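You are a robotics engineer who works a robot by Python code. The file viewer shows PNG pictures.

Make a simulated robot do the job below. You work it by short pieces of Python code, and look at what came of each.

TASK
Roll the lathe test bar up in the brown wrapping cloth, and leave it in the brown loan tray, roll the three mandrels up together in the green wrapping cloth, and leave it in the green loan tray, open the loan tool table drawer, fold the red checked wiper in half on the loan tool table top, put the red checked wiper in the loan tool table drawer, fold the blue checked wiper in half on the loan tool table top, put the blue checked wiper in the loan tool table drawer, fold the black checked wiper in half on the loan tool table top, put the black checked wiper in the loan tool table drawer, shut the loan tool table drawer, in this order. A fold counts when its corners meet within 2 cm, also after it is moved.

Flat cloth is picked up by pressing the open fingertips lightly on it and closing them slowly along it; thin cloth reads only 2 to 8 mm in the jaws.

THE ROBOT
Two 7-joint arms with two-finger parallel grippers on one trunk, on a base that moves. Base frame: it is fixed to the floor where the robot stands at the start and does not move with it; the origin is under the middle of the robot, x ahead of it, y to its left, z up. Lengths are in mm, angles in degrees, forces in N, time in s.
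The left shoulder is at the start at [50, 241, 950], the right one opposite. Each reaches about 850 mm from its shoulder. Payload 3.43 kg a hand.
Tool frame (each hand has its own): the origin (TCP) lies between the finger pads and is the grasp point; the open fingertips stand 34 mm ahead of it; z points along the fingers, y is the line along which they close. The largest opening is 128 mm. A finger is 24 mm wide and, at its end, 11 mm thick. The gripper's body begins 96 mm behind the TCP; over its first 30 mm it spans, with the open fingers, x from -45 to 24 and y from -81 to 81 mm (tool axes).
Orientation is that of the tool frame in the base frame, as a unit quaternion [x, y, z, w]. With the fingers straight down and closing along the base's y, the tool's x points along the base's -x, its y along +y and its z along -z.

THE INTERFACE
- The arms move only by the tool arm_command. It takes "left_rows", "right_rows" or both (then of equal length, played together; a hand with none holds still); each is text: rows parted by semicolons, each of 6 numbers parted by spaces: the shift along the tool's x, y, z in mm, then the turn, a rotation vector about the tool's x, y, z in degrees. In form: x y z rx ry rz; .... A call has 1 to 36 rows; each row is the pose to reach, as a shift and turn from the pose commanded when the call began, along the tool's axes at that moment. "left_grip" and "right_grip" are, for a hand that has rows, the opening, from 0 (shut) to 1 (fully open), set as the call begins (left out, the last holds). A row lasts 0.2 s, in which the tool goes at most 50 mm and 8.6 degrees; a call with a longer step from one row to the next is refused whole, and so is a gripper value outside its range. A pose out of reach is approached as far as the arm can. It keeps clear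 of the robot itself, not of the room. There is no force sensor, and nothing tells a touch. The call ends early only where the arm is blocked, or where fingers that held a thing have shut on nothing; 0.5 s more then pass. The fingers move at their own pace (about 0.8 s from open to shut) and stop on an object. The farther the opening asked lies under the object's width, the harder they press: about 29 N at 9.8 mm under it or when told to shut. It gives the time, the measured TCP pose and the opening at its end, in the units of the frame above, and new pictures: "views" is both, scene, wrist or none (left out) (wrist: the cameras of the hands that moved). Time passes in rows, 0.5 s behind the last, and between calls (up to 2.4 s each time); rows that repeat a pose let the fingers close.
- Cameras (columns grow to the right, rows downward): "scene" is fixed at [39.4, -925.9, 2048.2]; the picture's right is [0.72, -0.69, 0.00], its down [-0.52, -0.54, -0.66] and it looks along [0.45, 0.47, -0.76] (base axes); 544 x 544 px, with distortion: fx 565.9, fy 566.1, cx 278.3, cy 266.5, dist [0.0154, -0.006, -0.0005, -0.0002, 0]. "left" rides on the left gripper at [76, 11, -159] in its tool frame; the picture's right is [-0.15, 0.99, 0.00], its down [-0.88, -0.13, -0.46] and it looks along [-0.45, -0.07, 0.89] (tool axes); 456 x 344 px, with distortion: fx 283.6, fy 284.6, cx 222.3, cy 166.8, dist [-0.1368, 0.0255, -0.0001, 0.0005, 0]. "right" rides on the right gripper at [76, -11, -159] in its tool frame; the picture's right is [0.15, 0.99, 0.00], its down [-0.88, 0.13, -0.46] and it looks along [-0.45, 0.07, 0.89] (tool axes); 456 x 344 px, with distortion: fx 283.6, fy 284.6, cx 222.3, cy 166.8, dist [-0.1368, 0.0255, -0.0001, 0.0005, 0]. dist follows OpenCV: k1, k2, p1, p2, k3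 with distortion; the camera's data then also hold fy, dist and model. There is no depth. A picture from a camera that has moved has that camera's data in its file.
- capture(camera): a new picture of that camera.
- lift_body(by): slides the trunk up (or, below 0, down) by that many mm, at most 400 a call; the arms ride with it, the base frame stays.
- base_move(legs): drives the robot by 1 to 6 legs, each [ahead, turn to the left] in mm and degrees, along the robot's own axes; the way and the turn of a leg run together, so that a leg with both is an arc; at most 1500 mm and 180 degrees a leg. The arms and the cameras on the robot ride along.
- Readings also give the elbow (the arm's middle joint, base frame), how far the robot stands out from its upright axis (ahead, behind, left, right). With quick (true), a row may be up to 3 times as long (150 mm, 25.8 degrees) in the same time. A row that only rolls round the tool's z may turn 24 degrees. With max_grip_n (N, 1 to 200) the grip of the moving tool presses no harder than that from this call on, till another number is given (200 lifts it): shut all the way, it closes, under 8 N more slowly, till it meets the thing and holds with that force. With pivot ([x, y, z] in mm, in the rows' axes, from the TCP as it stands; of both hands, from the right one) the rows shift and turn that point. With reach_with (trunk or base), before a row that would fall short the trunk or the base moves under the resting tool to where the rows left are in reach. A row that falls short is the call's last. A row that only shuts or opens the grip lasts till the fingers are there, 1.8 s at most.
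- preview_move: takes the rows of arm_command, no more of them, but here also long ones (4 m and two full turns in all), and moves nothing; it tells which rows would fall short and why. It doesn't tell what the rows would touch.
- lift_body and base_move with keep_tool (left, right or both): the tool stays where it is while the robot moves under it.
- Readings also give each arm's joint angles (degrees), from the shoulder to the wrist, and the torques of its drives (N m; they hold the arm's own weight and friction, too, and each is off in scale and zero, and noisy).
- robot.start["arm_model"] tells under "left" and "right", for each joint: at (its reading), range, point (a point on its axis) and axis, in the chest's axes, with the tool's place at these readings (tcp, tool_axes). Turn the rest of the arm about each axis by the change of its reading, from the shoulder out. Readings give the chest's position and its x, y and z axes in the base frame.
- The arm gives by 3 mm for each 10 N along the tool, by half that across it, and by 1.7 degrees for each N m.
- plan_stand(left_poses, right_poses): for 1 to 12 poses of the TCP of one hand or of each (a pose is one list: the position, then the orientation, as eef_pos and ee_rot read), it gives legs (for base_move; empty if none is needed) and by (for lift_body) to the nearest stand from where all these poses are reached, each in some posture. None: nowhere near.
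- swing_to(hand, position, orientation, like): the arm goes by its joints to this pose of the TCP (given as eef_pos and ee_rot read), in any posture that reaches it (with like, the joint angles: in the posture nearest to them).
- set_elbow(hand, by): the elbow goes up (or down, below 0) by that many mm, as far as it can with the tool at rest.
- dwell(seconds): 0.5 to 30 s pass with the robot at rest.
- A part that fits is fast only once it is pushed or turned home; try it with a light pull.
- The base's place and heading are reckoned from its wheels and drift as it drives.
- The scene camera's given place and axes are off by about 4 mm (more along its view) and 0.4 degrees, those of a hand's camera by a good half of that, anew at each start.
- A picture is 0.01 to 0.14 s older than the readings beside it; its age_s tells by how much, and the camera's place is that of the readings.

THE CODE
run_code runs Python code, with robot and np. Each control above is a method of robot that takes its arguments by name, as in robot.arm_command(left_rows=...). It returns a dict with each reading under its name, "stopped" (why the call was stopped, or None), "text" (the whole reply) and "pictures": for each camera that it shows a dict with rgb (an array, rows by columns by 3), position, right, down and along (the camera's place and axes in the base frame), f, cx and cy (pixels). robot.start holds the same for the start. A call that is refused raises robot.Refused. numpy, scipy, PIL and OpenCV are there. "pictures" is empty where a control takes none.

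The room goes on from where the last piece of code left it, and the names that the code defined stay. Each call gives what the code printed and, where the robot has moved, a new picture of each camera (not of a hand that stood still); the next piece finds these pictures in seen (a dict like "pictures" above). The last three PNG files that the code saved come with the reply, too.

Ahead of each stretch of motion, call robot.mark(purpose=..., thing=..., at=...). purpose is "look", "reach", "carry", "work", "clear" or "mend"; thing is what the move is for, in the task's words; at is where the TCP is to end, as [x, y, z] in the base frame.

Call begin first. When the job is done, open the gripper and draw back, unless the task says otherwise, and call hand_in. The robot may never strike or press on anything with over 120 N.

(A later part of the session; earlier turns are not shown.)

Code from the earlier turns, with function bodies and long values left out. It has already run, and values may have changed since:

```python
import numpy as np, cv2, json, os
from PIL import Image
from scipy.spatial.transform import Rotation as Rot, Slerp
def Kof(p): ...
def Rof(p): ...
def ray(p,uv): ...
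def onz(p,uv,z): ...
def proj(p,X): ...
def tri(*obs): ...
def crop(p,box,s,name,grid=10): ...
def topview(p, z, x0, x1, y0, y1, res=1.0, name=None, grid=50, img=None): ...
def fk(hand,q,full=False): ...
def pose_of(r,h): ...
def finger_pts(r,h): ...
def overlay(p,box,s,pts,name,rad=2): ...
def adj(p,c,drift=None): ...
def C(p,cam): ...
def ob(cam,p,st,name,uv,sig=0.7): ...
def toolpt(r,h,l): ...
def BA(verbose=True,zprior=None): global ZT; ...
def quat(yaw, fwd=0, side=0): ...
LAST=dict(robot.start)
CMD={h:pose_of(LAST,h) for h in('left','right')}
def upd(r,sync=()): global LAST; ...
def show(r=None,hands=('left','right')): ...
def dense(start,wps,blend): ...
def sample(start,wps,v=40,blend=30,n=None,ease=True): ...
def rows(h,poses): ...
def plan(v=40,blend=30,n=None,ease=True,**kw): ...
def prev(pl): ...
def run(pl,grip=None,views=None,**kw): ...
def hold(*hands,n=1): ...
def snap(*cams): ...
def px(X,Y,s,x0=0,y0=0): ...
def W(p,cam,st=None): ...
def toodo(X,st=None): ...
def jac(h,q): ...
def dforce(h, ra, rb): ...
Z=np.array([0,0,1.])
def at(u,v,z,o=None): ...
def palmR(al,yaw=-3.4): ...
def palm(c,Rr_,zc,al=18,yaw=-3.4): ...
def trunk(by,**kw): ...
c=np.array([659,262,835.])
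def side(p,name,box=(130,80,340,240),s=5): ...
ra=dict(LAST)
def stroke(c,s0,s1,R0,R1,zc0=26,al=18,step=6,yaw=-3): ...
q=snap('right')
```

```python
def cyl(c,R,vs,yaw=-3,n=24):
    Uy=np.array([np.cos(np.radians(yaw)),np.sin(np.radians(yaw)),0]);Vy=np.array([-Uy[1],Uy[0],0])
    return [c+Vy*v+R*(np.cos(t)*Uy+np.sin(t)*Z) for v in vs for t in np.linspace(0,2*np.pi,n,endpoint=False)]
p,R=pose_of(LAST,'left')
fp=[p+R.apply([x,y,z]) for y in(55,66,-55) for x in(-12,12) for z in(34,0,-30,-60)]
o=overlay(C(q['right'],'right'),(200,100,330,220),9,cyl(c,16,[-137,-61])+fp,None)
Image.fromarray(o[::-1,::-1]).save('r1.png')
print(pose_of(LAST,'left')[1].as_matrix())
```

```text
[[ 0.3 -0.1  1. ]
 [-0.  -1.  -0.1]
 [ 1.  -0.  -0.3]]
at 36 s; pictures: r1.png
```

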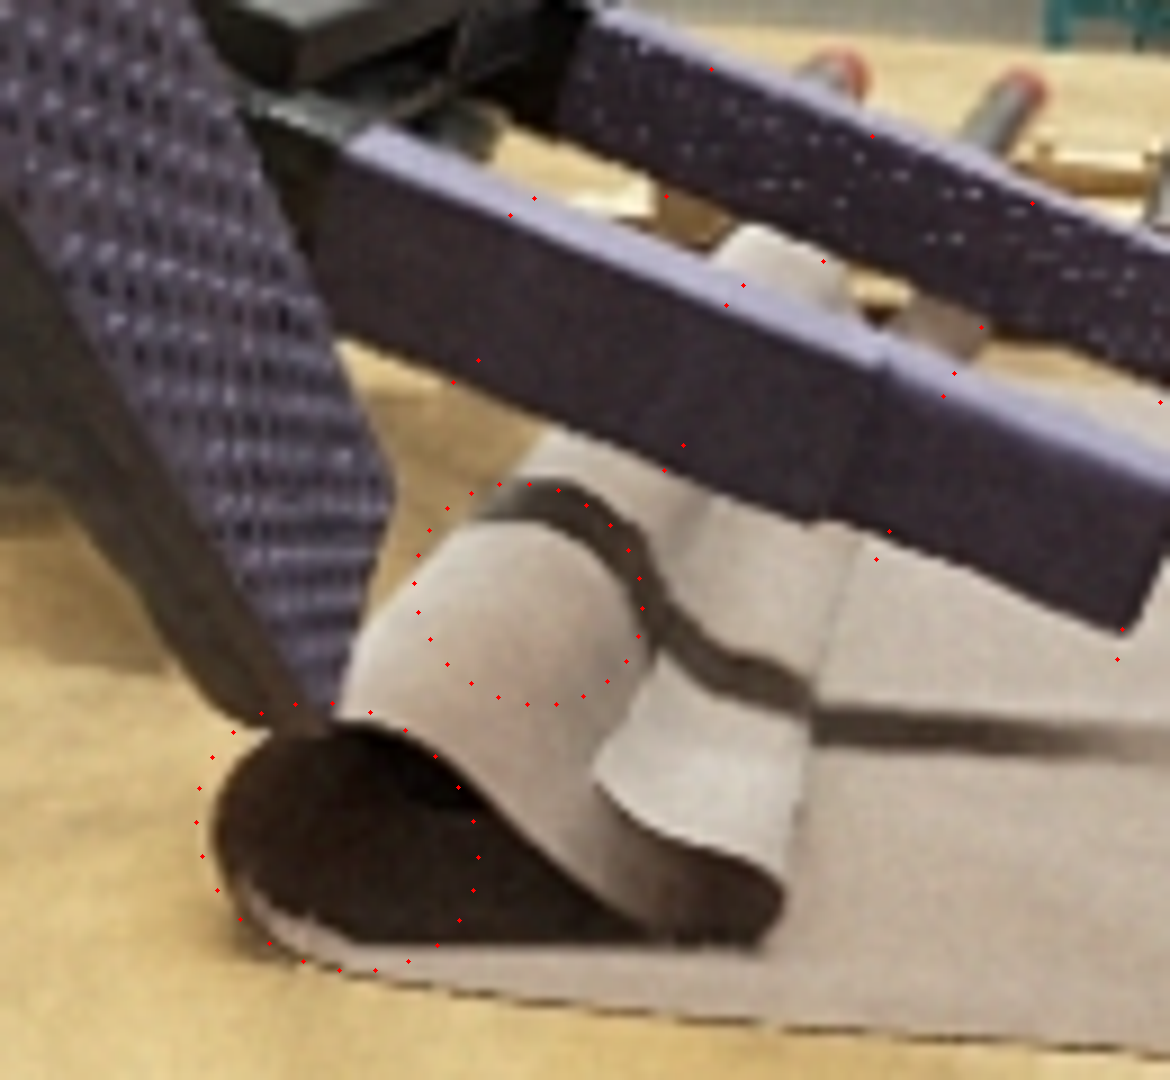

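```python
robot.mark(purpose='mend',thing='lathe test bar in the brown wrapping cloth',at=[643,262,864])
run(plan(left=[palm(c,17,22,yaw=-3),palm(c,10.5,24,yaw=-3)],v=22,blend=4));show(hands=['left']);print(dforce('left',ra,LAST))
q=snap('right');side(q['right'],'r1.png')
```

```text
t 36.8 stopped None base [256.6, 33.0, 15.0] chest [257.4, 33.4, 1199.8]
  left [643.2 263.  866.4] err [0.1 0.2 2.6] rot err [ 0.  -0.2 -0.4] open 110.0 q [62.2, 46.4, -123.7, 125.6, -40.1, -73.9, -67.2] elb [378.0, 535.0, 1085.0]
[ 0.2 -0.5  4.9]
at 37 s; pictures: scene, left, r1.png
```

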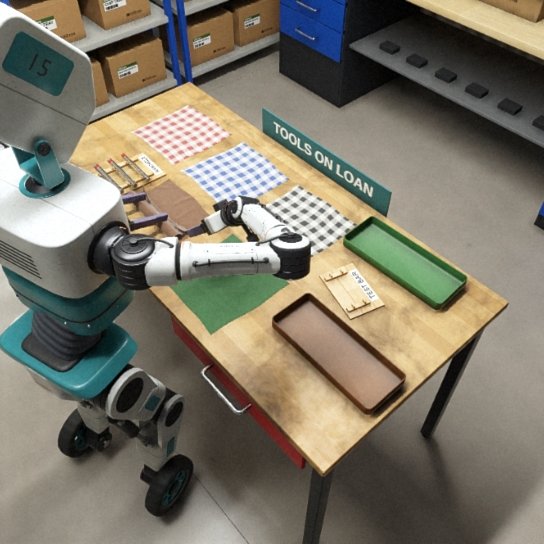

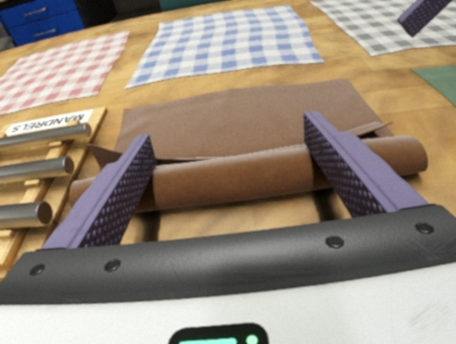

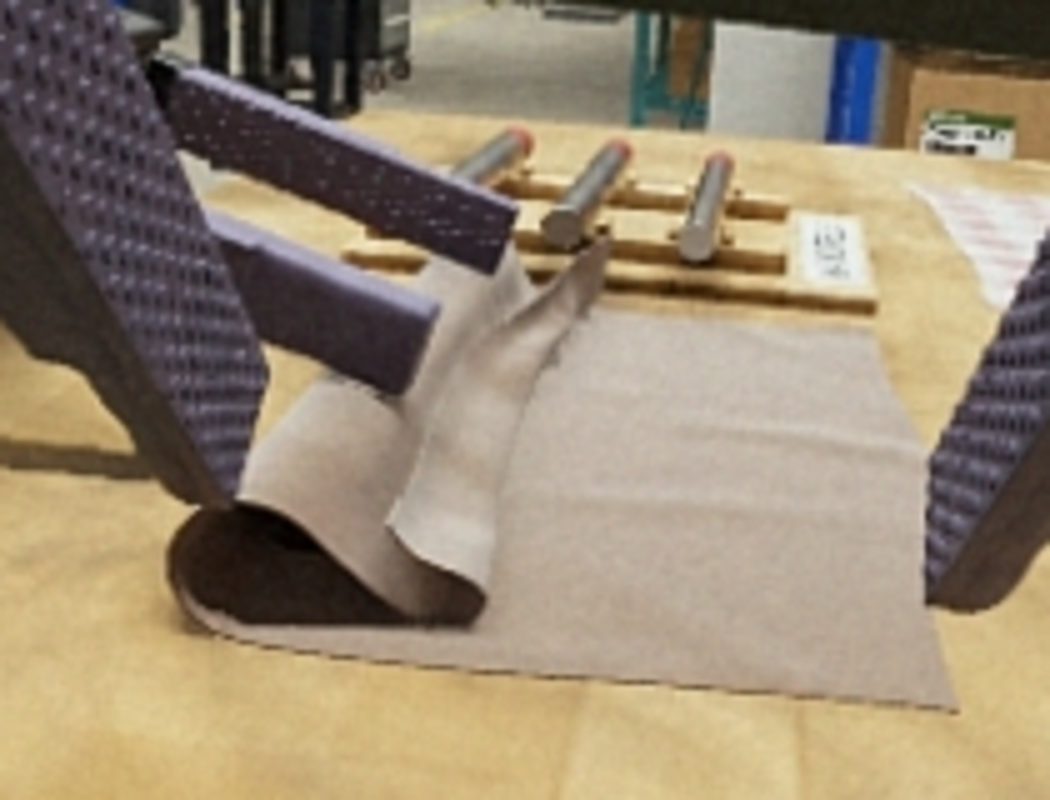

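```python
robot.mark(purpose='work',thing='lathe test bar in the brown wrapping cloth',at=[711,260,853])
r=run({'left':stroke(c,0,35,10,10,zc0=24,step=5)},views='wrist');show(hands=['left']);print(dforce('left',ra,LAST))
q=snap('right');side(q['right'],'r1.png')
```

```text
t 38.8 stopped None base [256.6, 32.9, 15.0] chest [257.2, 33.1, 1200.1]
  left [711.1 259.4 855.8] err [-0.1  0.1  3.3] rot err [ 0.8 -0.3 -0.2] open 109.9 q [65.2, 39.8, -119.7, 114.2, -33.0, -67.1, -65.7] elb [412.0, 515.0, 1086.9]
[-9.9  1.5  9.4]
at 39 s; pictures: scene, left, r1.png
```

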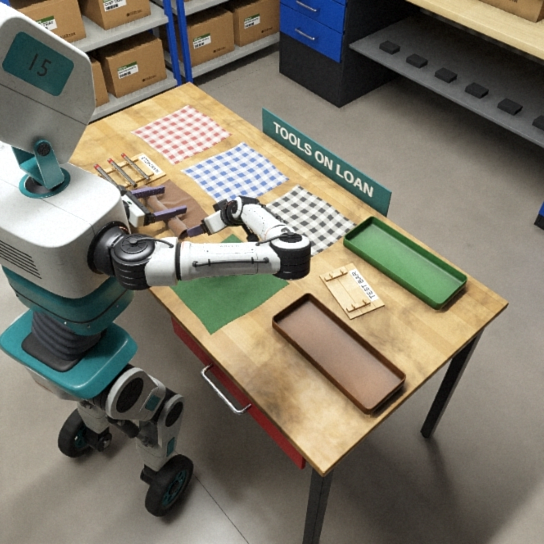

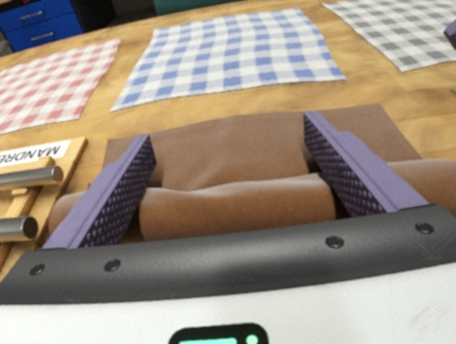

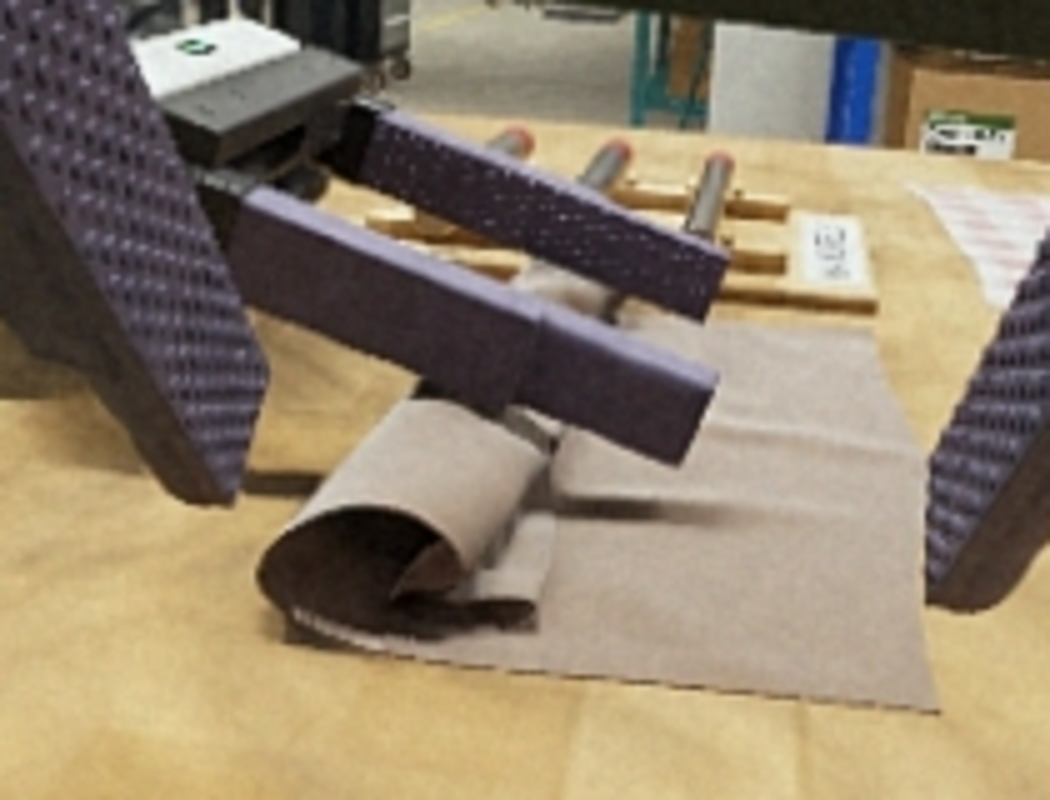

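```python
robot.mark(purpose='work',thing='lathe test bar in the brown wrapping cloth',at=[780,256,843])
r=run({'left':stroke(c,35,70,10,11,zc0=24,step=6)},views='wrist');show(hands=['left']);print(dforce('left',ra,LAST))
q=snap('right');side(q['right'],'r1.png')
```

```text
t 40.4 stopped None base [256.6, 33.0, 15.0] chest [257.3, 33.2, 1200.8]
  left [779.1 255.1 845.4] err [-0.6 -0.6  2.7] rot err [ 0.7  0.1 -0.3] open 109.9 q [67.0, 32.7, -116.9, 100.7, -28.2, -58.7, -63.4] elb [443.0, 490.0, 1087.0]
[-14.    0.3   7.5]
at 40 s; pictures: scene, left, r1.png
```

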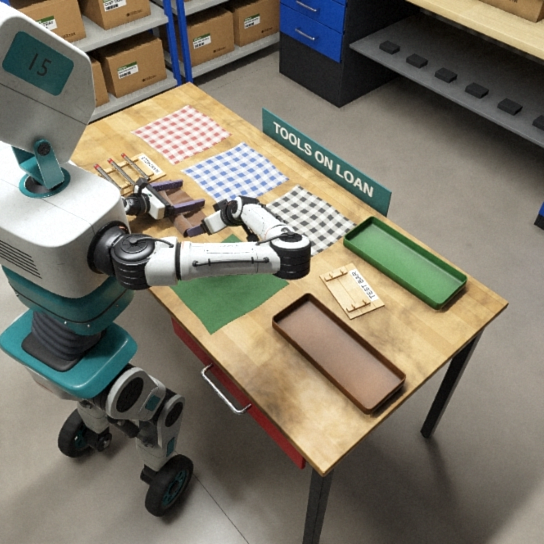

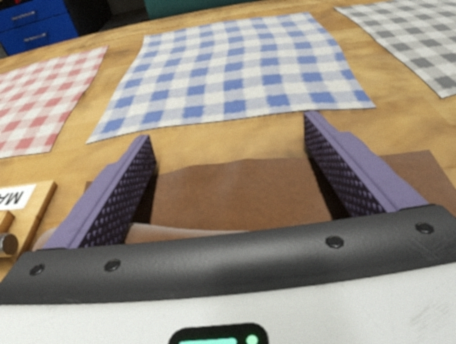

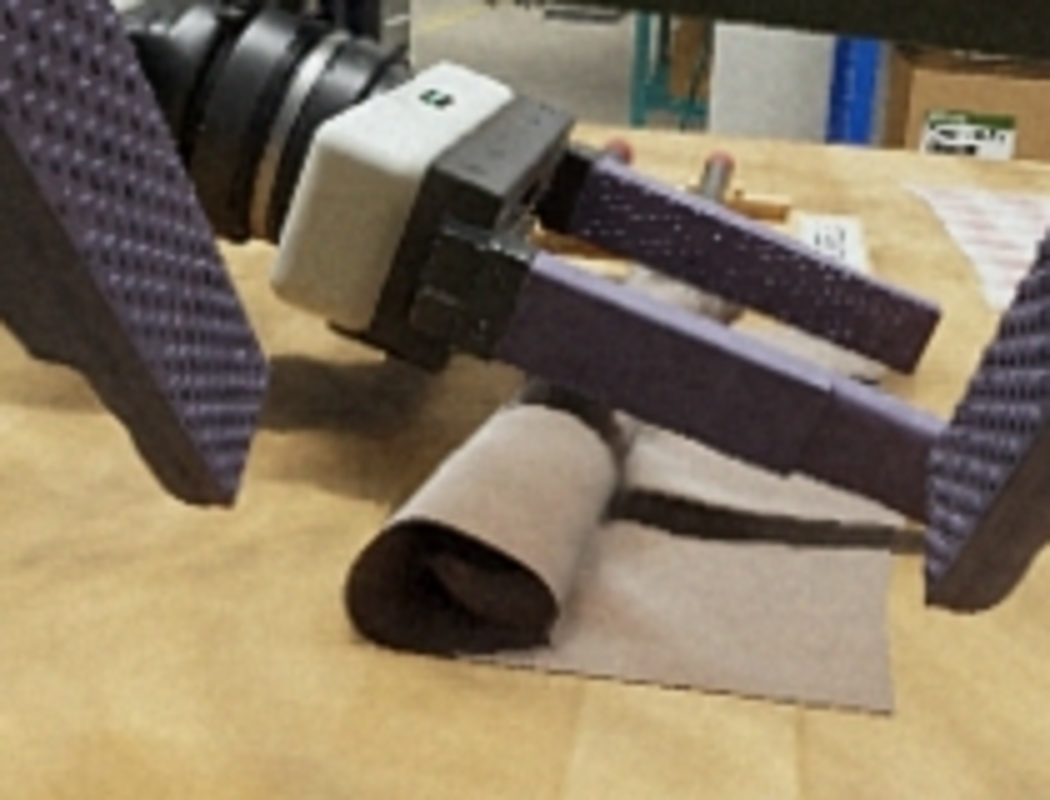

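```python
def sp(X,Y,box=(130,80,340,240),s=5): return (box[2]-X/s-.5,box[3]-Y/s-.5)
rc=C(q['right'],'right')
print('end',onz(rc,sp(450,585),835),'under finger',onz(rc,sp(570,440),835),'left end top',onz(rc,sp(680,280),850),'far corner',onz(rc,sp(892,712),817.2))
topview(C(seen['left'],'left'),817.2,680,900,90,420,0.4,'t.png',grid=20);
Sw=W(seen['scene'],'scene');crop(seen['scene'],(110,160,240,260),8,'s.png',0)
```

```text
end [693.5 126.6 835. ] under finger [710.7 208.9 835. ] left end top [736.7 316.5 850. ] far corner [781.2 123.4 817.2]
at 40 s; pictures: t.png, s.png
```

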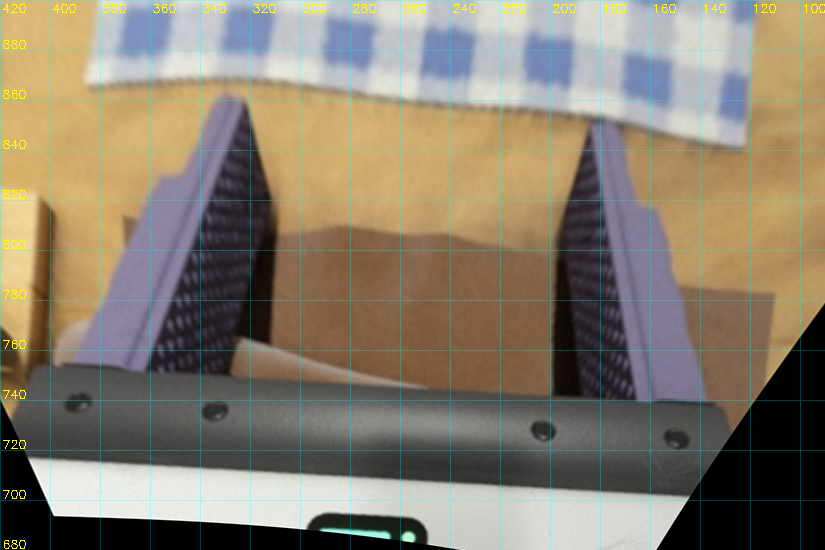

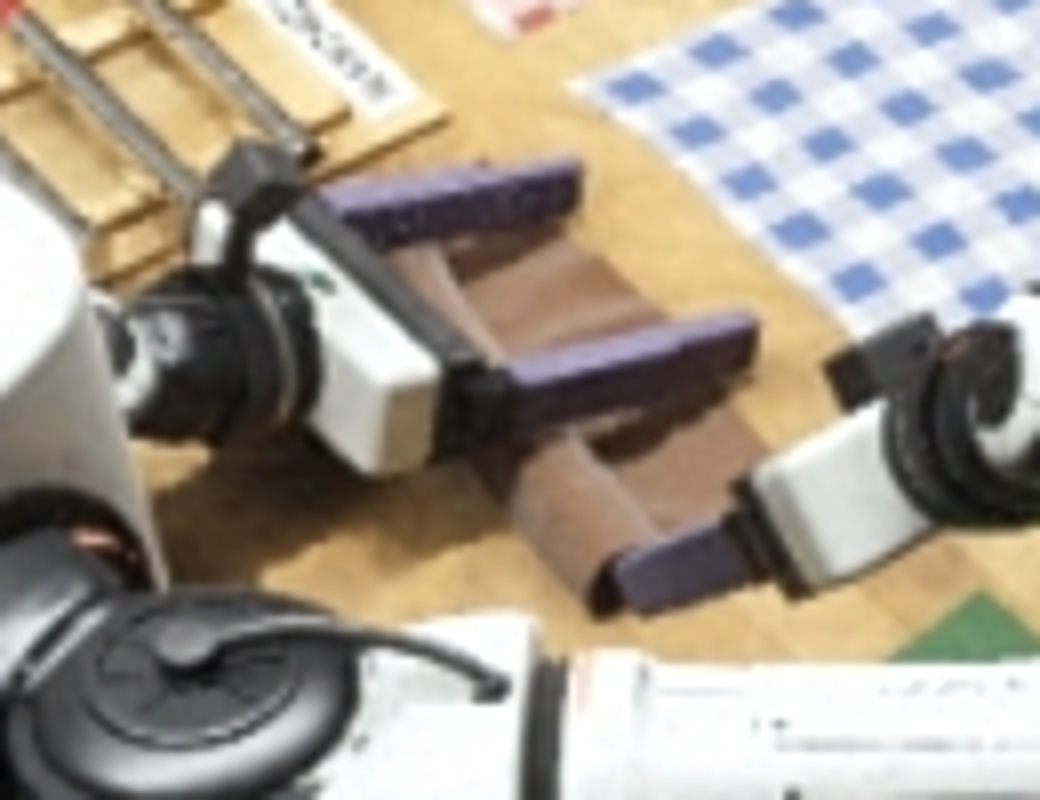

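```python
robot.mark(purpose='work',thing='lathe test bar in the brown wrapping cloth',at=[708,258,880])
c=np.array([720,256,836.])
p,R=CMD['left']
r=run(plan(left=[(p+R.apply([16,0,-3]),R),palm(c,28,24,yaw=-11)],v=28,blend=6),views='wrist');show(hands=['left'])
q=snap('right');side(q['right'],'r1.png')
topview(C(r['pictures']['left'],'left'),838,640,860,90,420,0.4,'t.png',grid=20);
```

```text
t 42.4 stopped None base [256.5, 33.0, 15.0] chest [257.5, 33.5, 1200.0]
  left [709.8 258.6 881.7] err [0.1 0.6 0.2] rot err [ 0.1 -0.   0.1] open 110.0 q [71.0, 45.8, -121.3, 118.2, -35.1, -56.4, -65.4] elb [396.0, 537.0, 1116.1]
at 42 s; pictures: scene, left, r1.png, t.png
```

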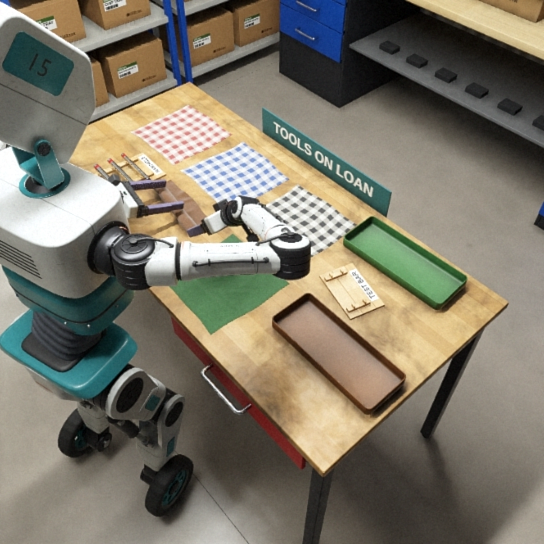

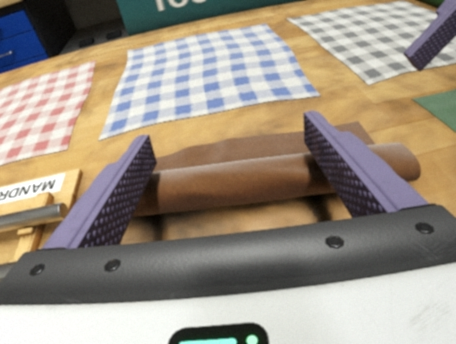

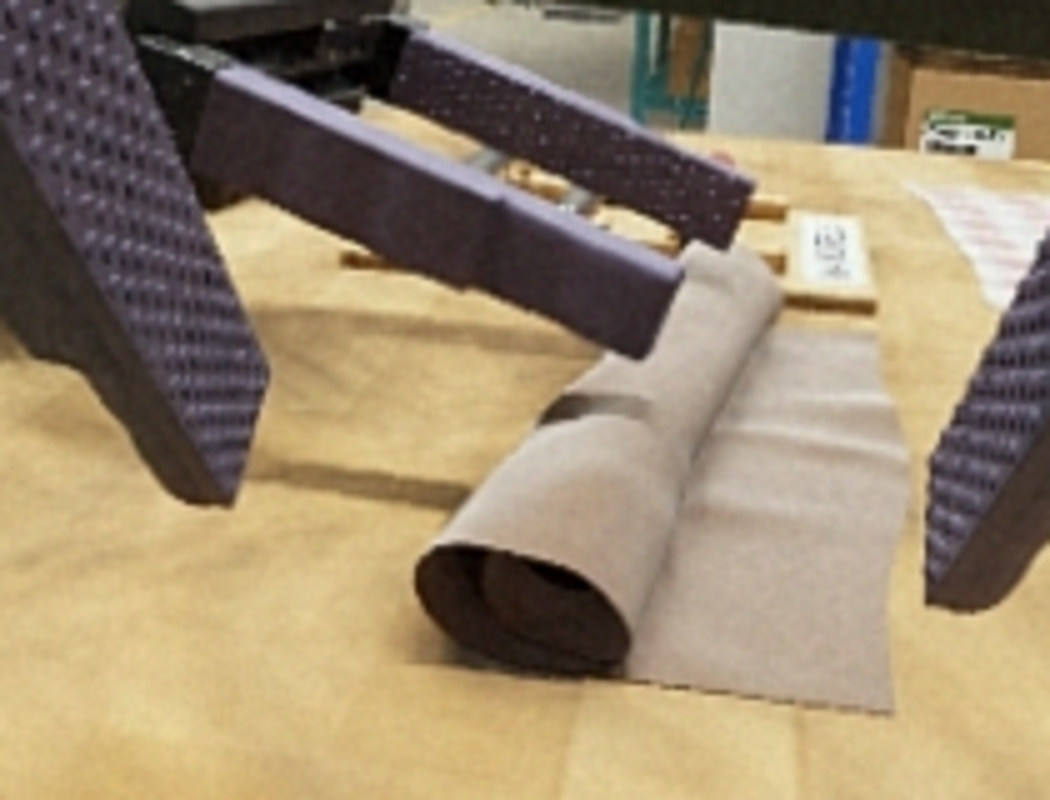

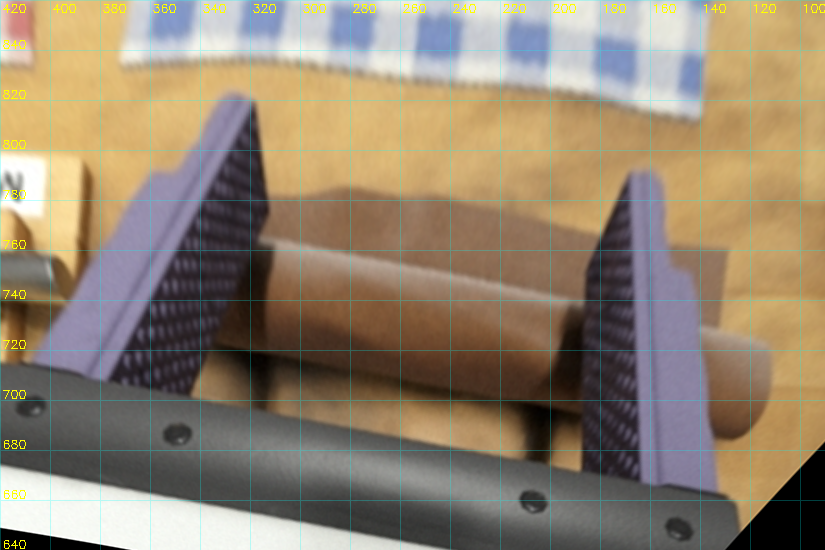

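```python
c=np.array([731,254,835.])
robot.mark(purpose='work',thing='lathe test bar in the brown wrapping cloth',at=[862,228,845])
ra=dict(LAST)
run(plan(left=[palm(c,18,25,16,-11.5),palm(c,10.5,25,16,-11.5)],v=8,blend=3,ease=False));show(hands=['left']);print(dforce('left',ra,LAST))
```

```text
t 43.5 stopped None base [256.6, 32.9, 15.0] chest [257.1, 33.3, 1200.1]
  left [714.6 257.6 867. ] err [1.1 0.  3.5] rot err [ 0.2 -0.7 -0.2] open 110.1 q [67.3, 44.5, -120.8, 113.5, -42.1, -55.9, -61.2] elb [396.0, 531.0, 1101.0]
[ 0.  -0.9  6.7]
at 43 s; pictures: scene, left
```

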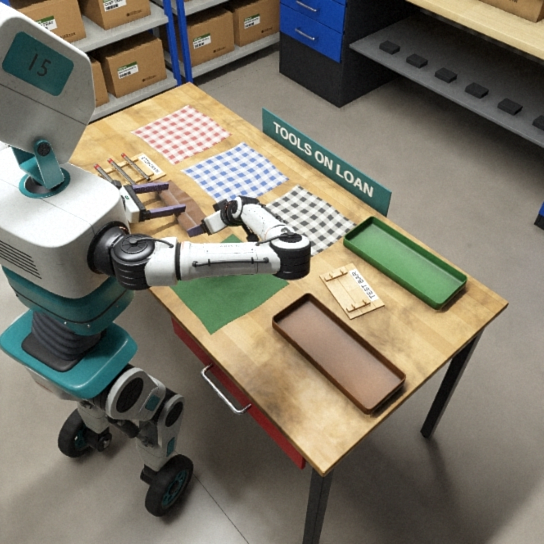

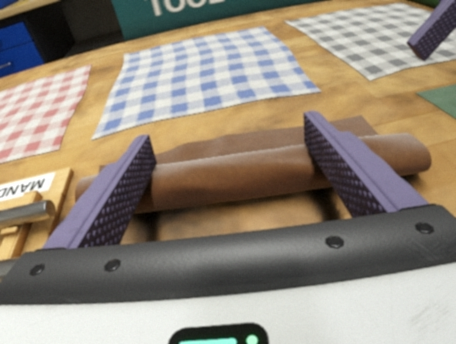

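```python
L=stroke(c,0,75,10.5,11,zc0=25,al=16,step=6.5,yaw=-11.5)
pl=plan(right=[([770,30,908],quat(80,0,45))],n=len(L));pl['left']=L
r=run(pl,views='wrist');show();print(dforce('left',ra,LAST))
side(r['pictures']['right'],'r1.png')
```

```text
t 46.8 stopped None base [256.6, 33.0, 15.0] chest [257.0, 33.2, 1200.5]
  left [859.7 227.9 847.4] err [ 1.9 -0.3  4.1] rot err [ 0.2  0.2 -0.3] open 110.0 q [69.4, 24.1, -115.6, 81.7, -33.8, -41.0, -54.7] elb [476.0, 455.0, 1090.0]
  right [769.6  30.3 907.9] err [-0.4  0.3 -0.1] rot err [ 0.2 -0.2 -0.2] open 100.4 q [82.5, 55.5, -103.3, 99.7, 118.2, -35.8, -41.9] elb [613.0, -375.0, 1171.0]
[-10.9   0.8   9.2]
at 47 s; pictures: scene, right, left, r1.png
```

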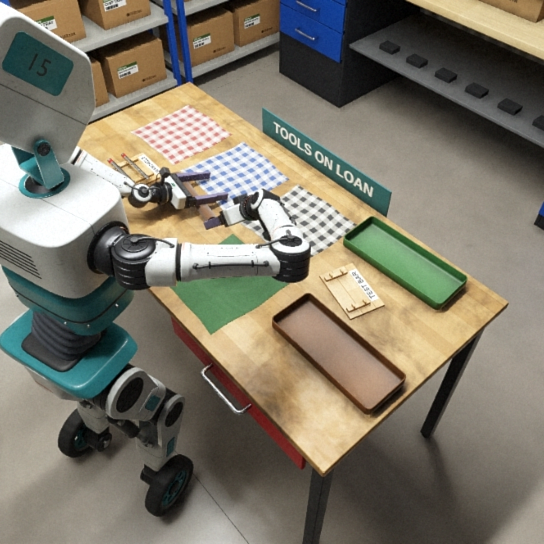

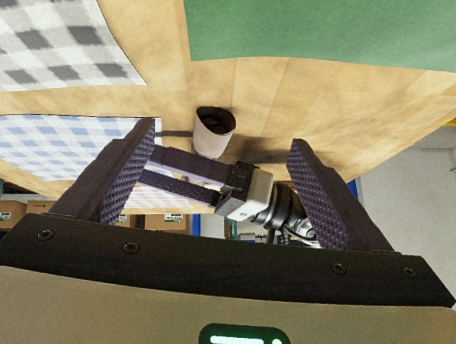

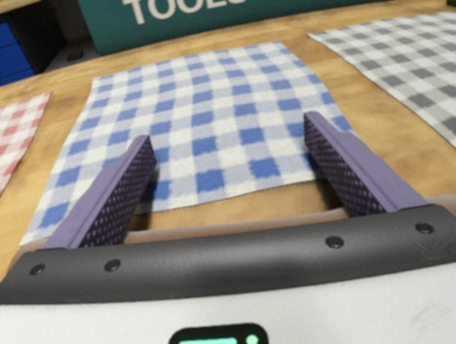

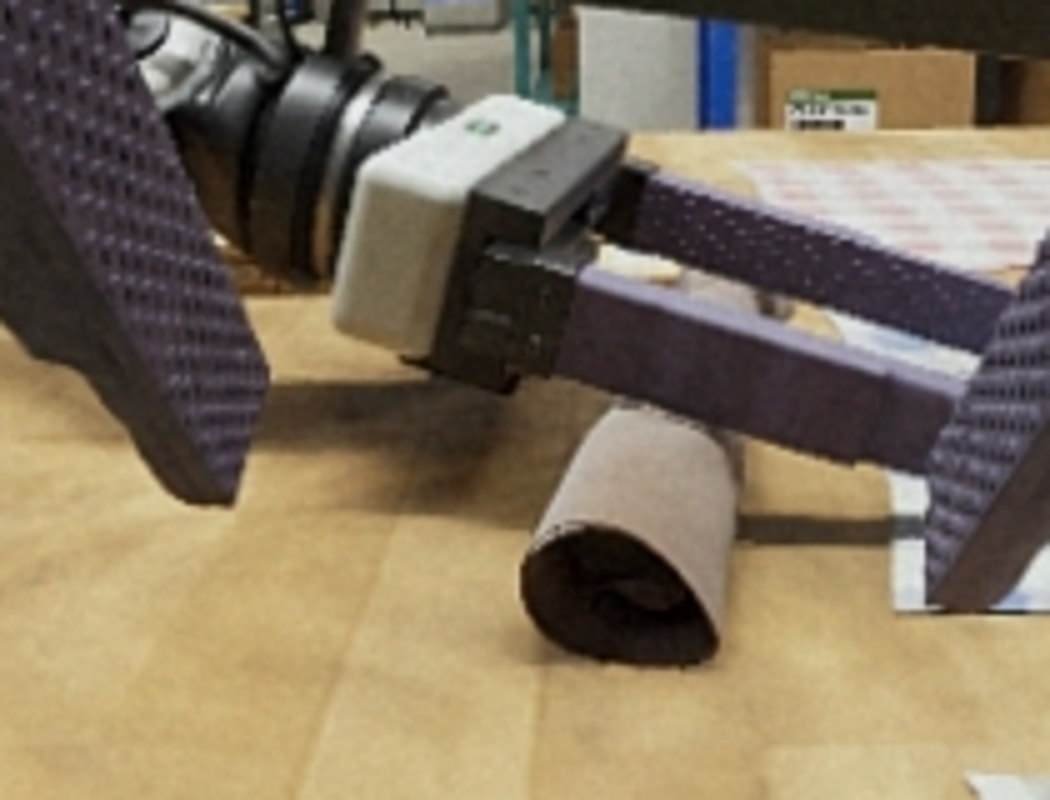

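```python
rc=C(seen['right'],'right')
print('end',onz(rc,sp(620,595),835),onz(rc,sp(675,450),835))
def quatL(yaw,lean):
    # closing across an axis at this yaw; fingers leaned along that axis (about the closing line)
    return quat(yaw)*Rot.from_euler('y',-lean,degrees=True)
Rg=quatL(78.5,20);print(Rg.apply([0,0,1]))
cb=np.array([804,238,835.])
g=cb-Rg.apply([0,0,26])
p,R=CMD['left']
Lw=[(p+R.apply([40,0,-20]),R),([740,400,990],Rot.from_euler('z',-5,degrees=True)*quat(-125,25)),([650,480,960],quat(-94))]
Rw=[([775,60,935],quatL(79,40)),([790,150,965],quatL(78.5,25)),(g-Rg.apply([0,0,70]),Rg)]
pl=plan(left=Lw,right=Rw,v=48);prev(pl)
prev(plan(right=Rw+[(g,Rg),(g+Z*100,Rg),([704,-480,960],quatL(87.6,20)),([704,-473,865],None)],v=49))
```

```text
end [777.7 114.  835. ] [794.8 191.9 835. ]
[ 0.1  0.3 -0.9]
17 rows: every row is in reach
25 rows: every row is in reach
at 47 s; pictures: scene
```

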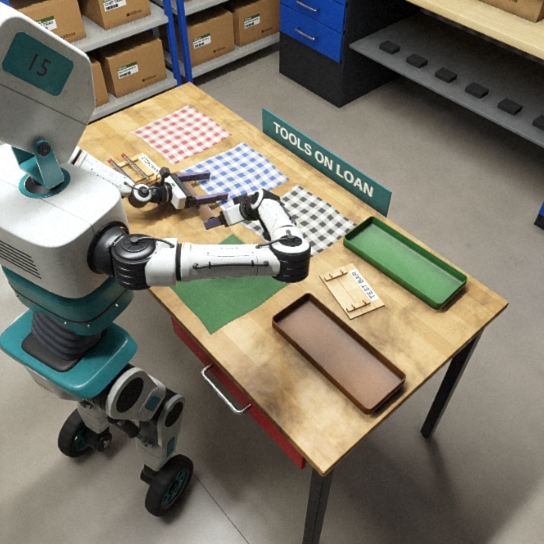

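```python
robot.mark(purpose='reach',thing='lathe test bar rolled in the brown wrapping cloth',at=[802,229,859])
p,R=CMD['left']
pre=[(p+R.apply([d,0,0]),R) for d in(4,9)]
sl=sample(pre[-1],[(p+R.apply([45,0,-5]),R)]+Lw[1:],48,25)
sr=sample(CMD['right'],Rw,48,30,n=len(sl)+2)
r=run({'left':pre+sl,'right':sr},grip={'right':64},views='both');show()
P6=r['pictures']
topview(C(P6['right'],'right'),835,720,900,80,400,0.33,'t.png',grid=20);
```

```text
t 50.9 stopped None base [256.6, 33.0, 15.0] chest [257.4, 33.4, 1200.1]
  left [650.7 480.4 961. ] err [0.7 0.4 1. ] rot err [-0.  -0.  -0.1] open 110.0 q [112.7, 52.4, -123.0, 91.7, 103.7, -75.4, -75.4] elb [369.0, 556.0, 1268.0]
  right [796.8 205.9 924.9] err [-0.7  0.1 -0.3] rot err [ 0.3  0.  -0.1] open 64.4 q [96.3, 10.2, -111.0, 70.6, 105.8, -53.4, -7.5] elb [674.0, -144.0, 1227.0]
at 51 s; pictures: scene, right, left, t.png
```

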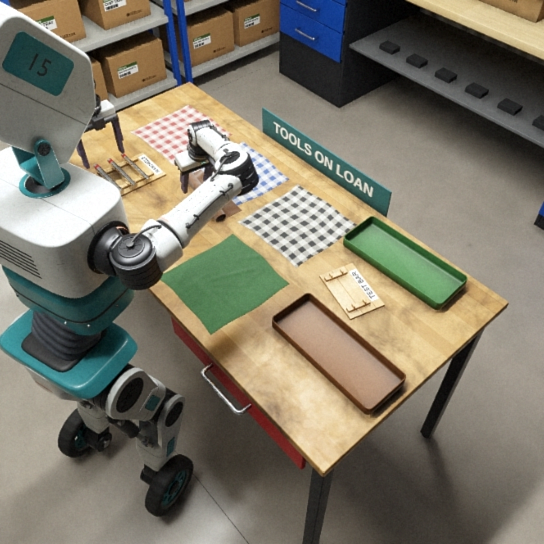

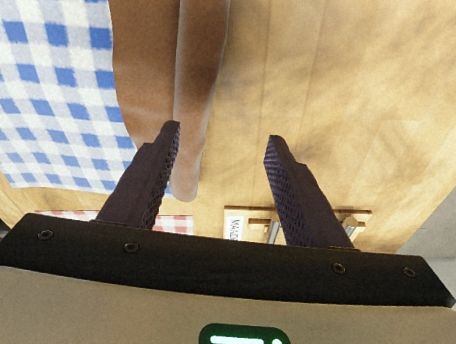

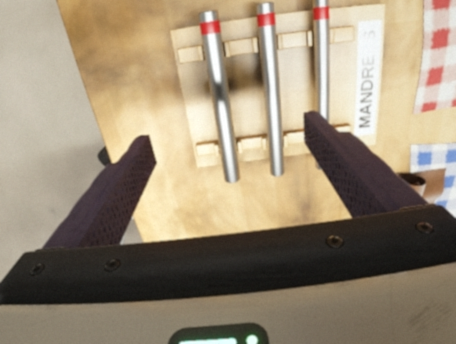

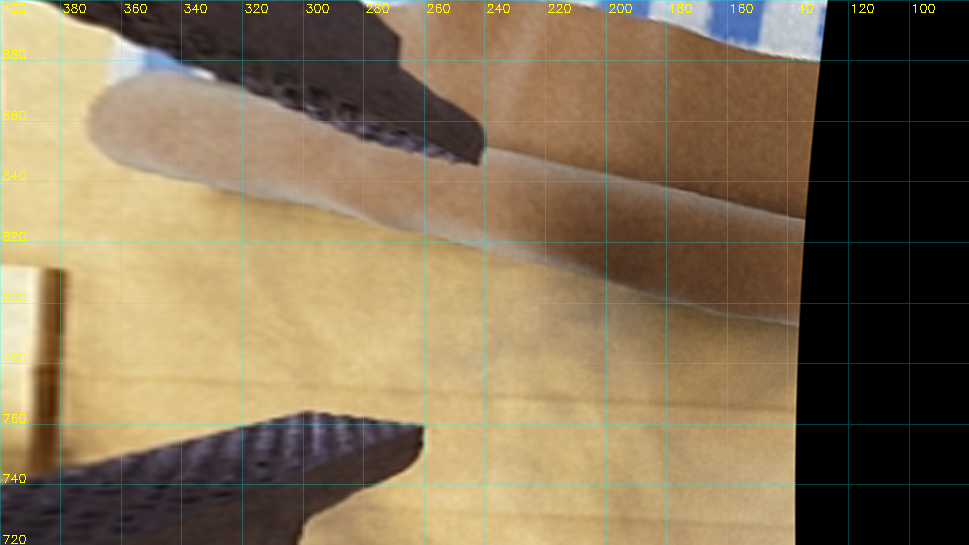

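```python
robot.mark(purpose='mend',thing='lathe test bar in the brown wrapping cloth',at=[820,238,882])
c=np.array([833,236,836.])
ph=palm(c,29,24,16,-13.5)
Lw=[([735,370,975],Rot.from_euler('z',-8,degrees=True)*quat(-130,30)),(ph[0]+[-15,10,35],Rot.from_euler('z',-13,degrees=True)*quat(-172,66)),ph]
Rw=[([800,100,940],quatL(78,35)),([830,10,908],quatL(77,45))]
sl=sample(CMD['left'],Lw,48,25);sr=sample(CMD['right'],Rw,35,25);sr+= [sr[-1]]*(len(sl)-len(sr))
pl={'left':sl,'right':sr};prev(pl)
r=run(pl,grip={'right':110},views='both');show()
side(r['pictures']['right'],'r1.png')
topview(C(r['pictures']['left'],'left'),838,740,960,70,400,0.4,'t.png',grid=20);
```

```text
16 rows: every row is in reach
t 54.6 stopped None base [256.5, 33.0, 15.0] chest [257.4, 33.5, 1200.3]
  left [822.1 238.8 881.9] err [ 0.5  0.1 -0.1] rot err [0.  0.1 0.1] open 110.0 q [70.9, 33.7, -112.9, 96.0, -31.8, -42.0, -62.4] elb [446.0, 495.0, 1105.0]
  right [829.9  10.2 907.3] err [-0.1  0.2 -0.7] rot err [ 0.  -0.1 -0. ] open 109.7 q [83.6, 55.2, -104.2, 94.3, 114.5, -31.5, -41.8] elb [614.0, -374.0, 1174.0]
at 55 s; pictures: scene, right, left, r1.png, t.png
```

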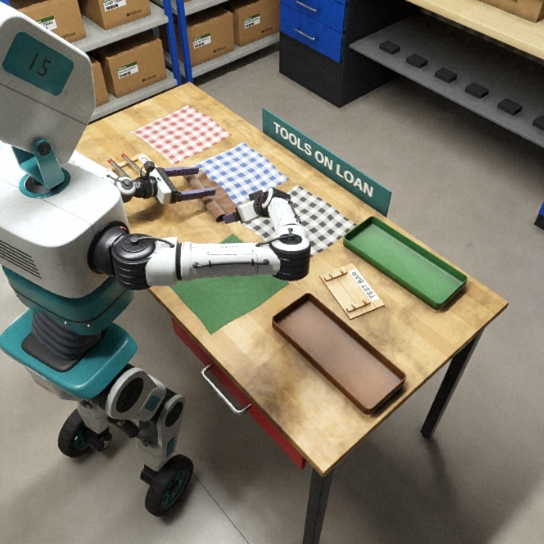

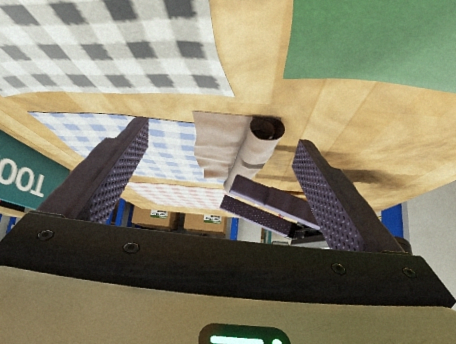

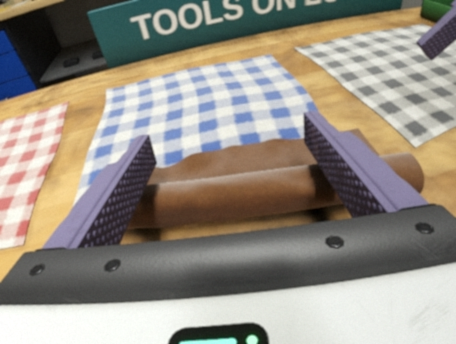

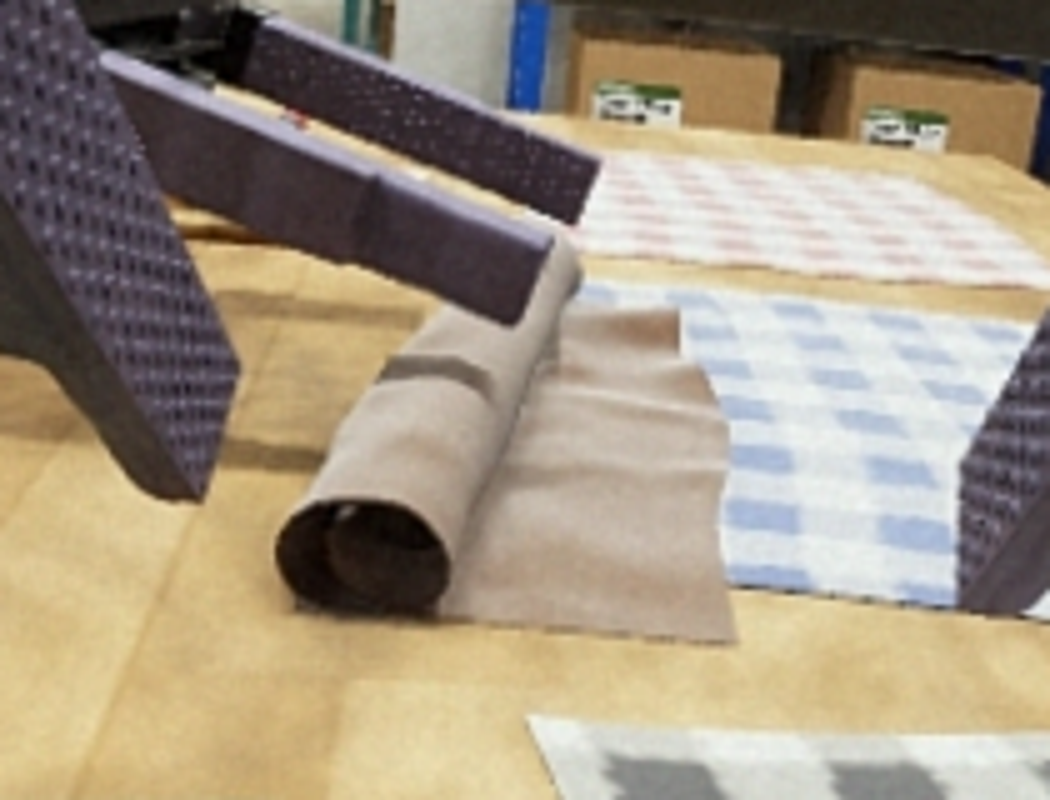

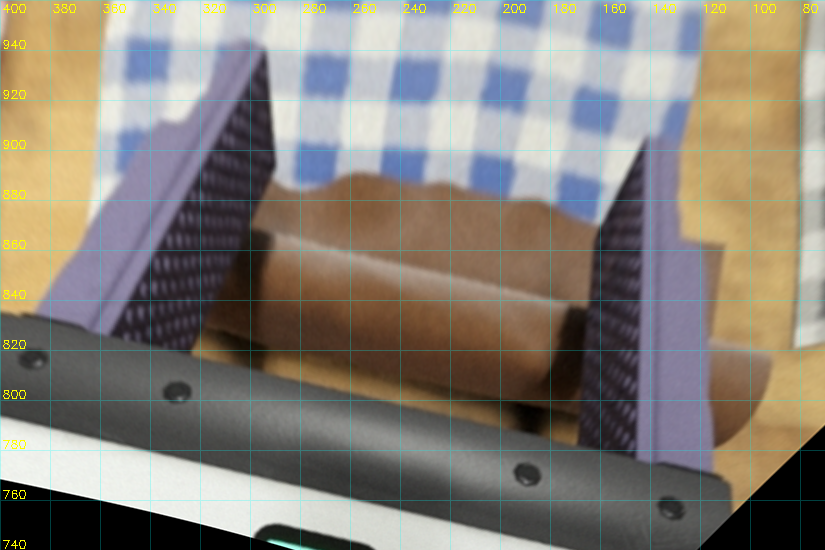

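```python
robot.mark(purpose='mend',thing='lathe test bar in the brown wrapping cloth',at=[927,213,850])
c=np.array([833,234,835.]);ra=dict(LAST)
L=[palm(c,R_,24,16,-13.5) for R_ in(20,13,10.5)]+stroke(c,0,58,10.5,12,zc0=24,al=16,step=6,yaw=-13.5)
r=run({'left':L},views='wrist');show();print(dforce('left',ra,LAST))
q=snap('right');side(q['right'],'r1.png')
```

```text
t 57.5 stopped None base [256.5, 32.9, 15.0] chest [256.8, 33.0, 1200.3]
  left [928.6 211.9 852.4] err [1.  0.6 3.7] rot err [ 0.7 -0.1  0.1] open 110.0 q [66.2, 14.9, -106.9, 61.9, -37.3, -27.4, -54.7] elb [496.0, 409.0, 1072.0]
  right [829.4   9.8 907.6] err [-0.6 -0.2 -0.4] rot err [-0.1 -0.1 -0.2] open 109.7 q [83.6, 55.2, -104.2, 94.3, 114.5, -31.5, -41.7] elb [614.0, -374.0, 1174.0]
[-13.4   1.7  11.5]
at 58 s; pictures: scene, left, r1.png
```

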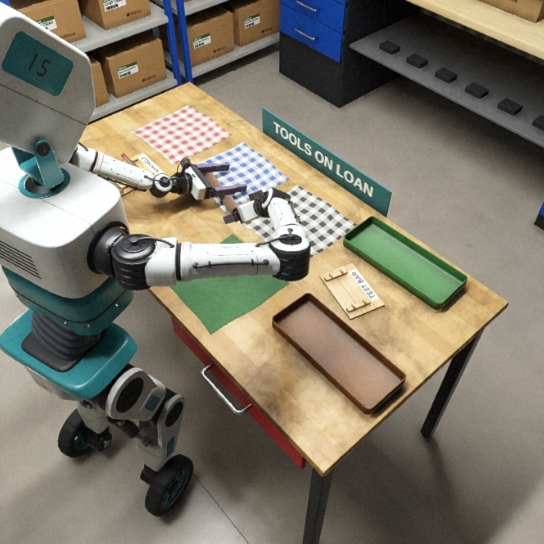

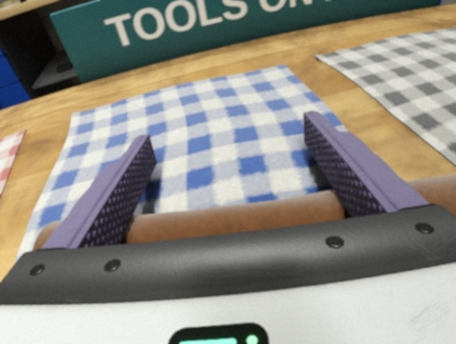

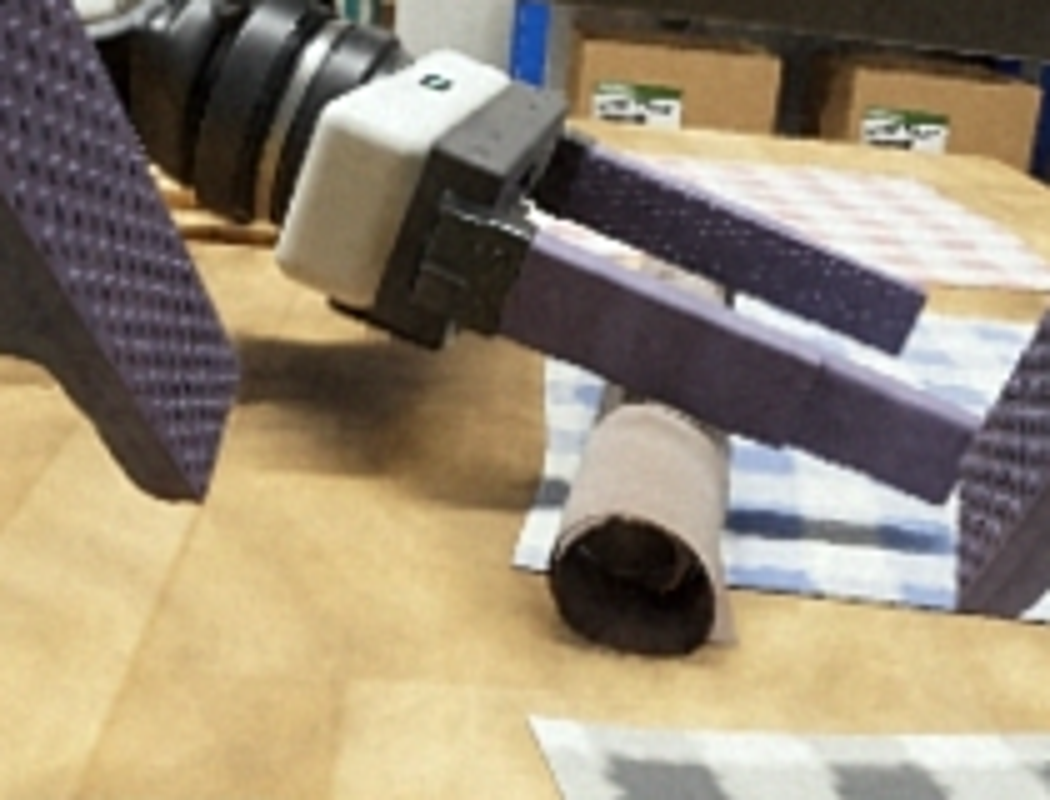

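```python
robot.mark(purpose='clear',thing='lathe test bar in the brown wrapping cloth',at=[927,212,860])
p,R=CMD['left']
r=run({'left':[(p+Z*d,R) for d in(1.5,3,4.2,5.4,6.6,8,10)]},views='wrist');show(hands=['left'])
q=snap('right');side(q['right'],'r1.png')
```

```text
t 59.3 stopped None base [256.6, 33.0, 15.0] chest [257.4, 33.5, 1200.3]
  left [927.8 211.9 858.9] err [0.2 0.6 0.2] rot err [-0. -0. -0.] open 110.0 q [67.0, 15.7, -106.9, 63.6, -35.9, -27.6, -55.2] elb [495.0, 414.0, 1076.0]
at 59 s; pictures: scene, left, r1.png
```

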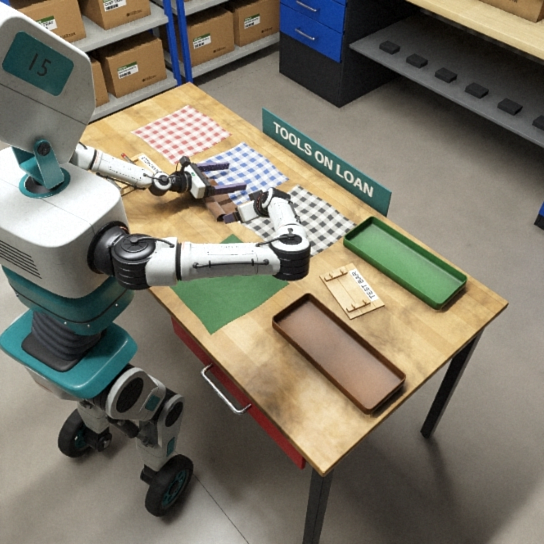

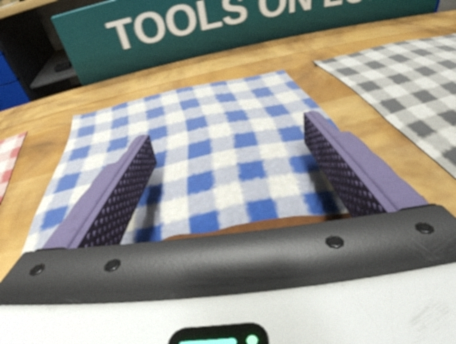

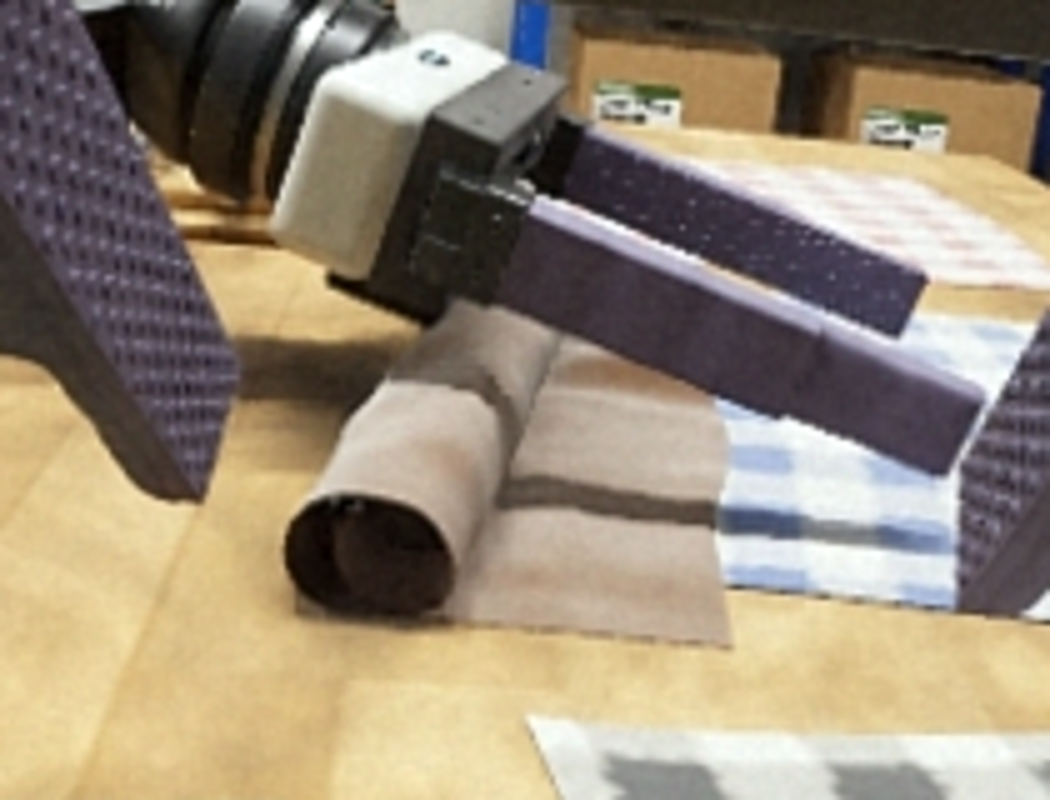

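```python
rc=C(q['right'],'right')
print('end',onz(rc,sp(372,555),835),'tail corner',onz(rc,sp(733,647),817.2))
YW=-13.5;Uy=np.array([np.cos(np.radians(YW)),np.sin(np.radians(YW)),0]);Vy=np.array([-Uy[1],Uy[0],0])
c=np.array([835,234,835.]);cl=c+Vy*10
p,R=CMD['left']
La=sample(CMD['left'],[(p+Z*28+Uy*5,R),palm(cl,32,25,12,YW),palm(cl,19,26,12,YW)],32,8)
L=La+[palm(cl,R_,26,12,YW) for R_ in(13,10.5)]+stroke(cl,0,61,10.5,12,zc0=26,al=12,step=6,yaw=YW)
cb=c+Uy*61+Z*1
Rg=quatL(90+YW,25);g=cb-Rg.apply([0,0,29])
Rr_=sample(CMD['right'],[([850,70,950],quatL(77,38)),(g-Rg.apply([0,0,85]),Rg)],35,20)
Rw=[CMD['right']]*(len(L)-len(Rr_))+Rr_
tailR=sample(Rw[-1],[(g,Rg)],25)
pl={'left':L+[L[-1]]*len(tailR),'right':Rw+tailR};prev(pl);print(g)
```

```text
end [806.1 103.6 835. ] tail corner [883.2 102.6 817.2]
24 rows: every row is in reach
[891.5 207.8 862.3]
at 60 s; pictures: scene
```

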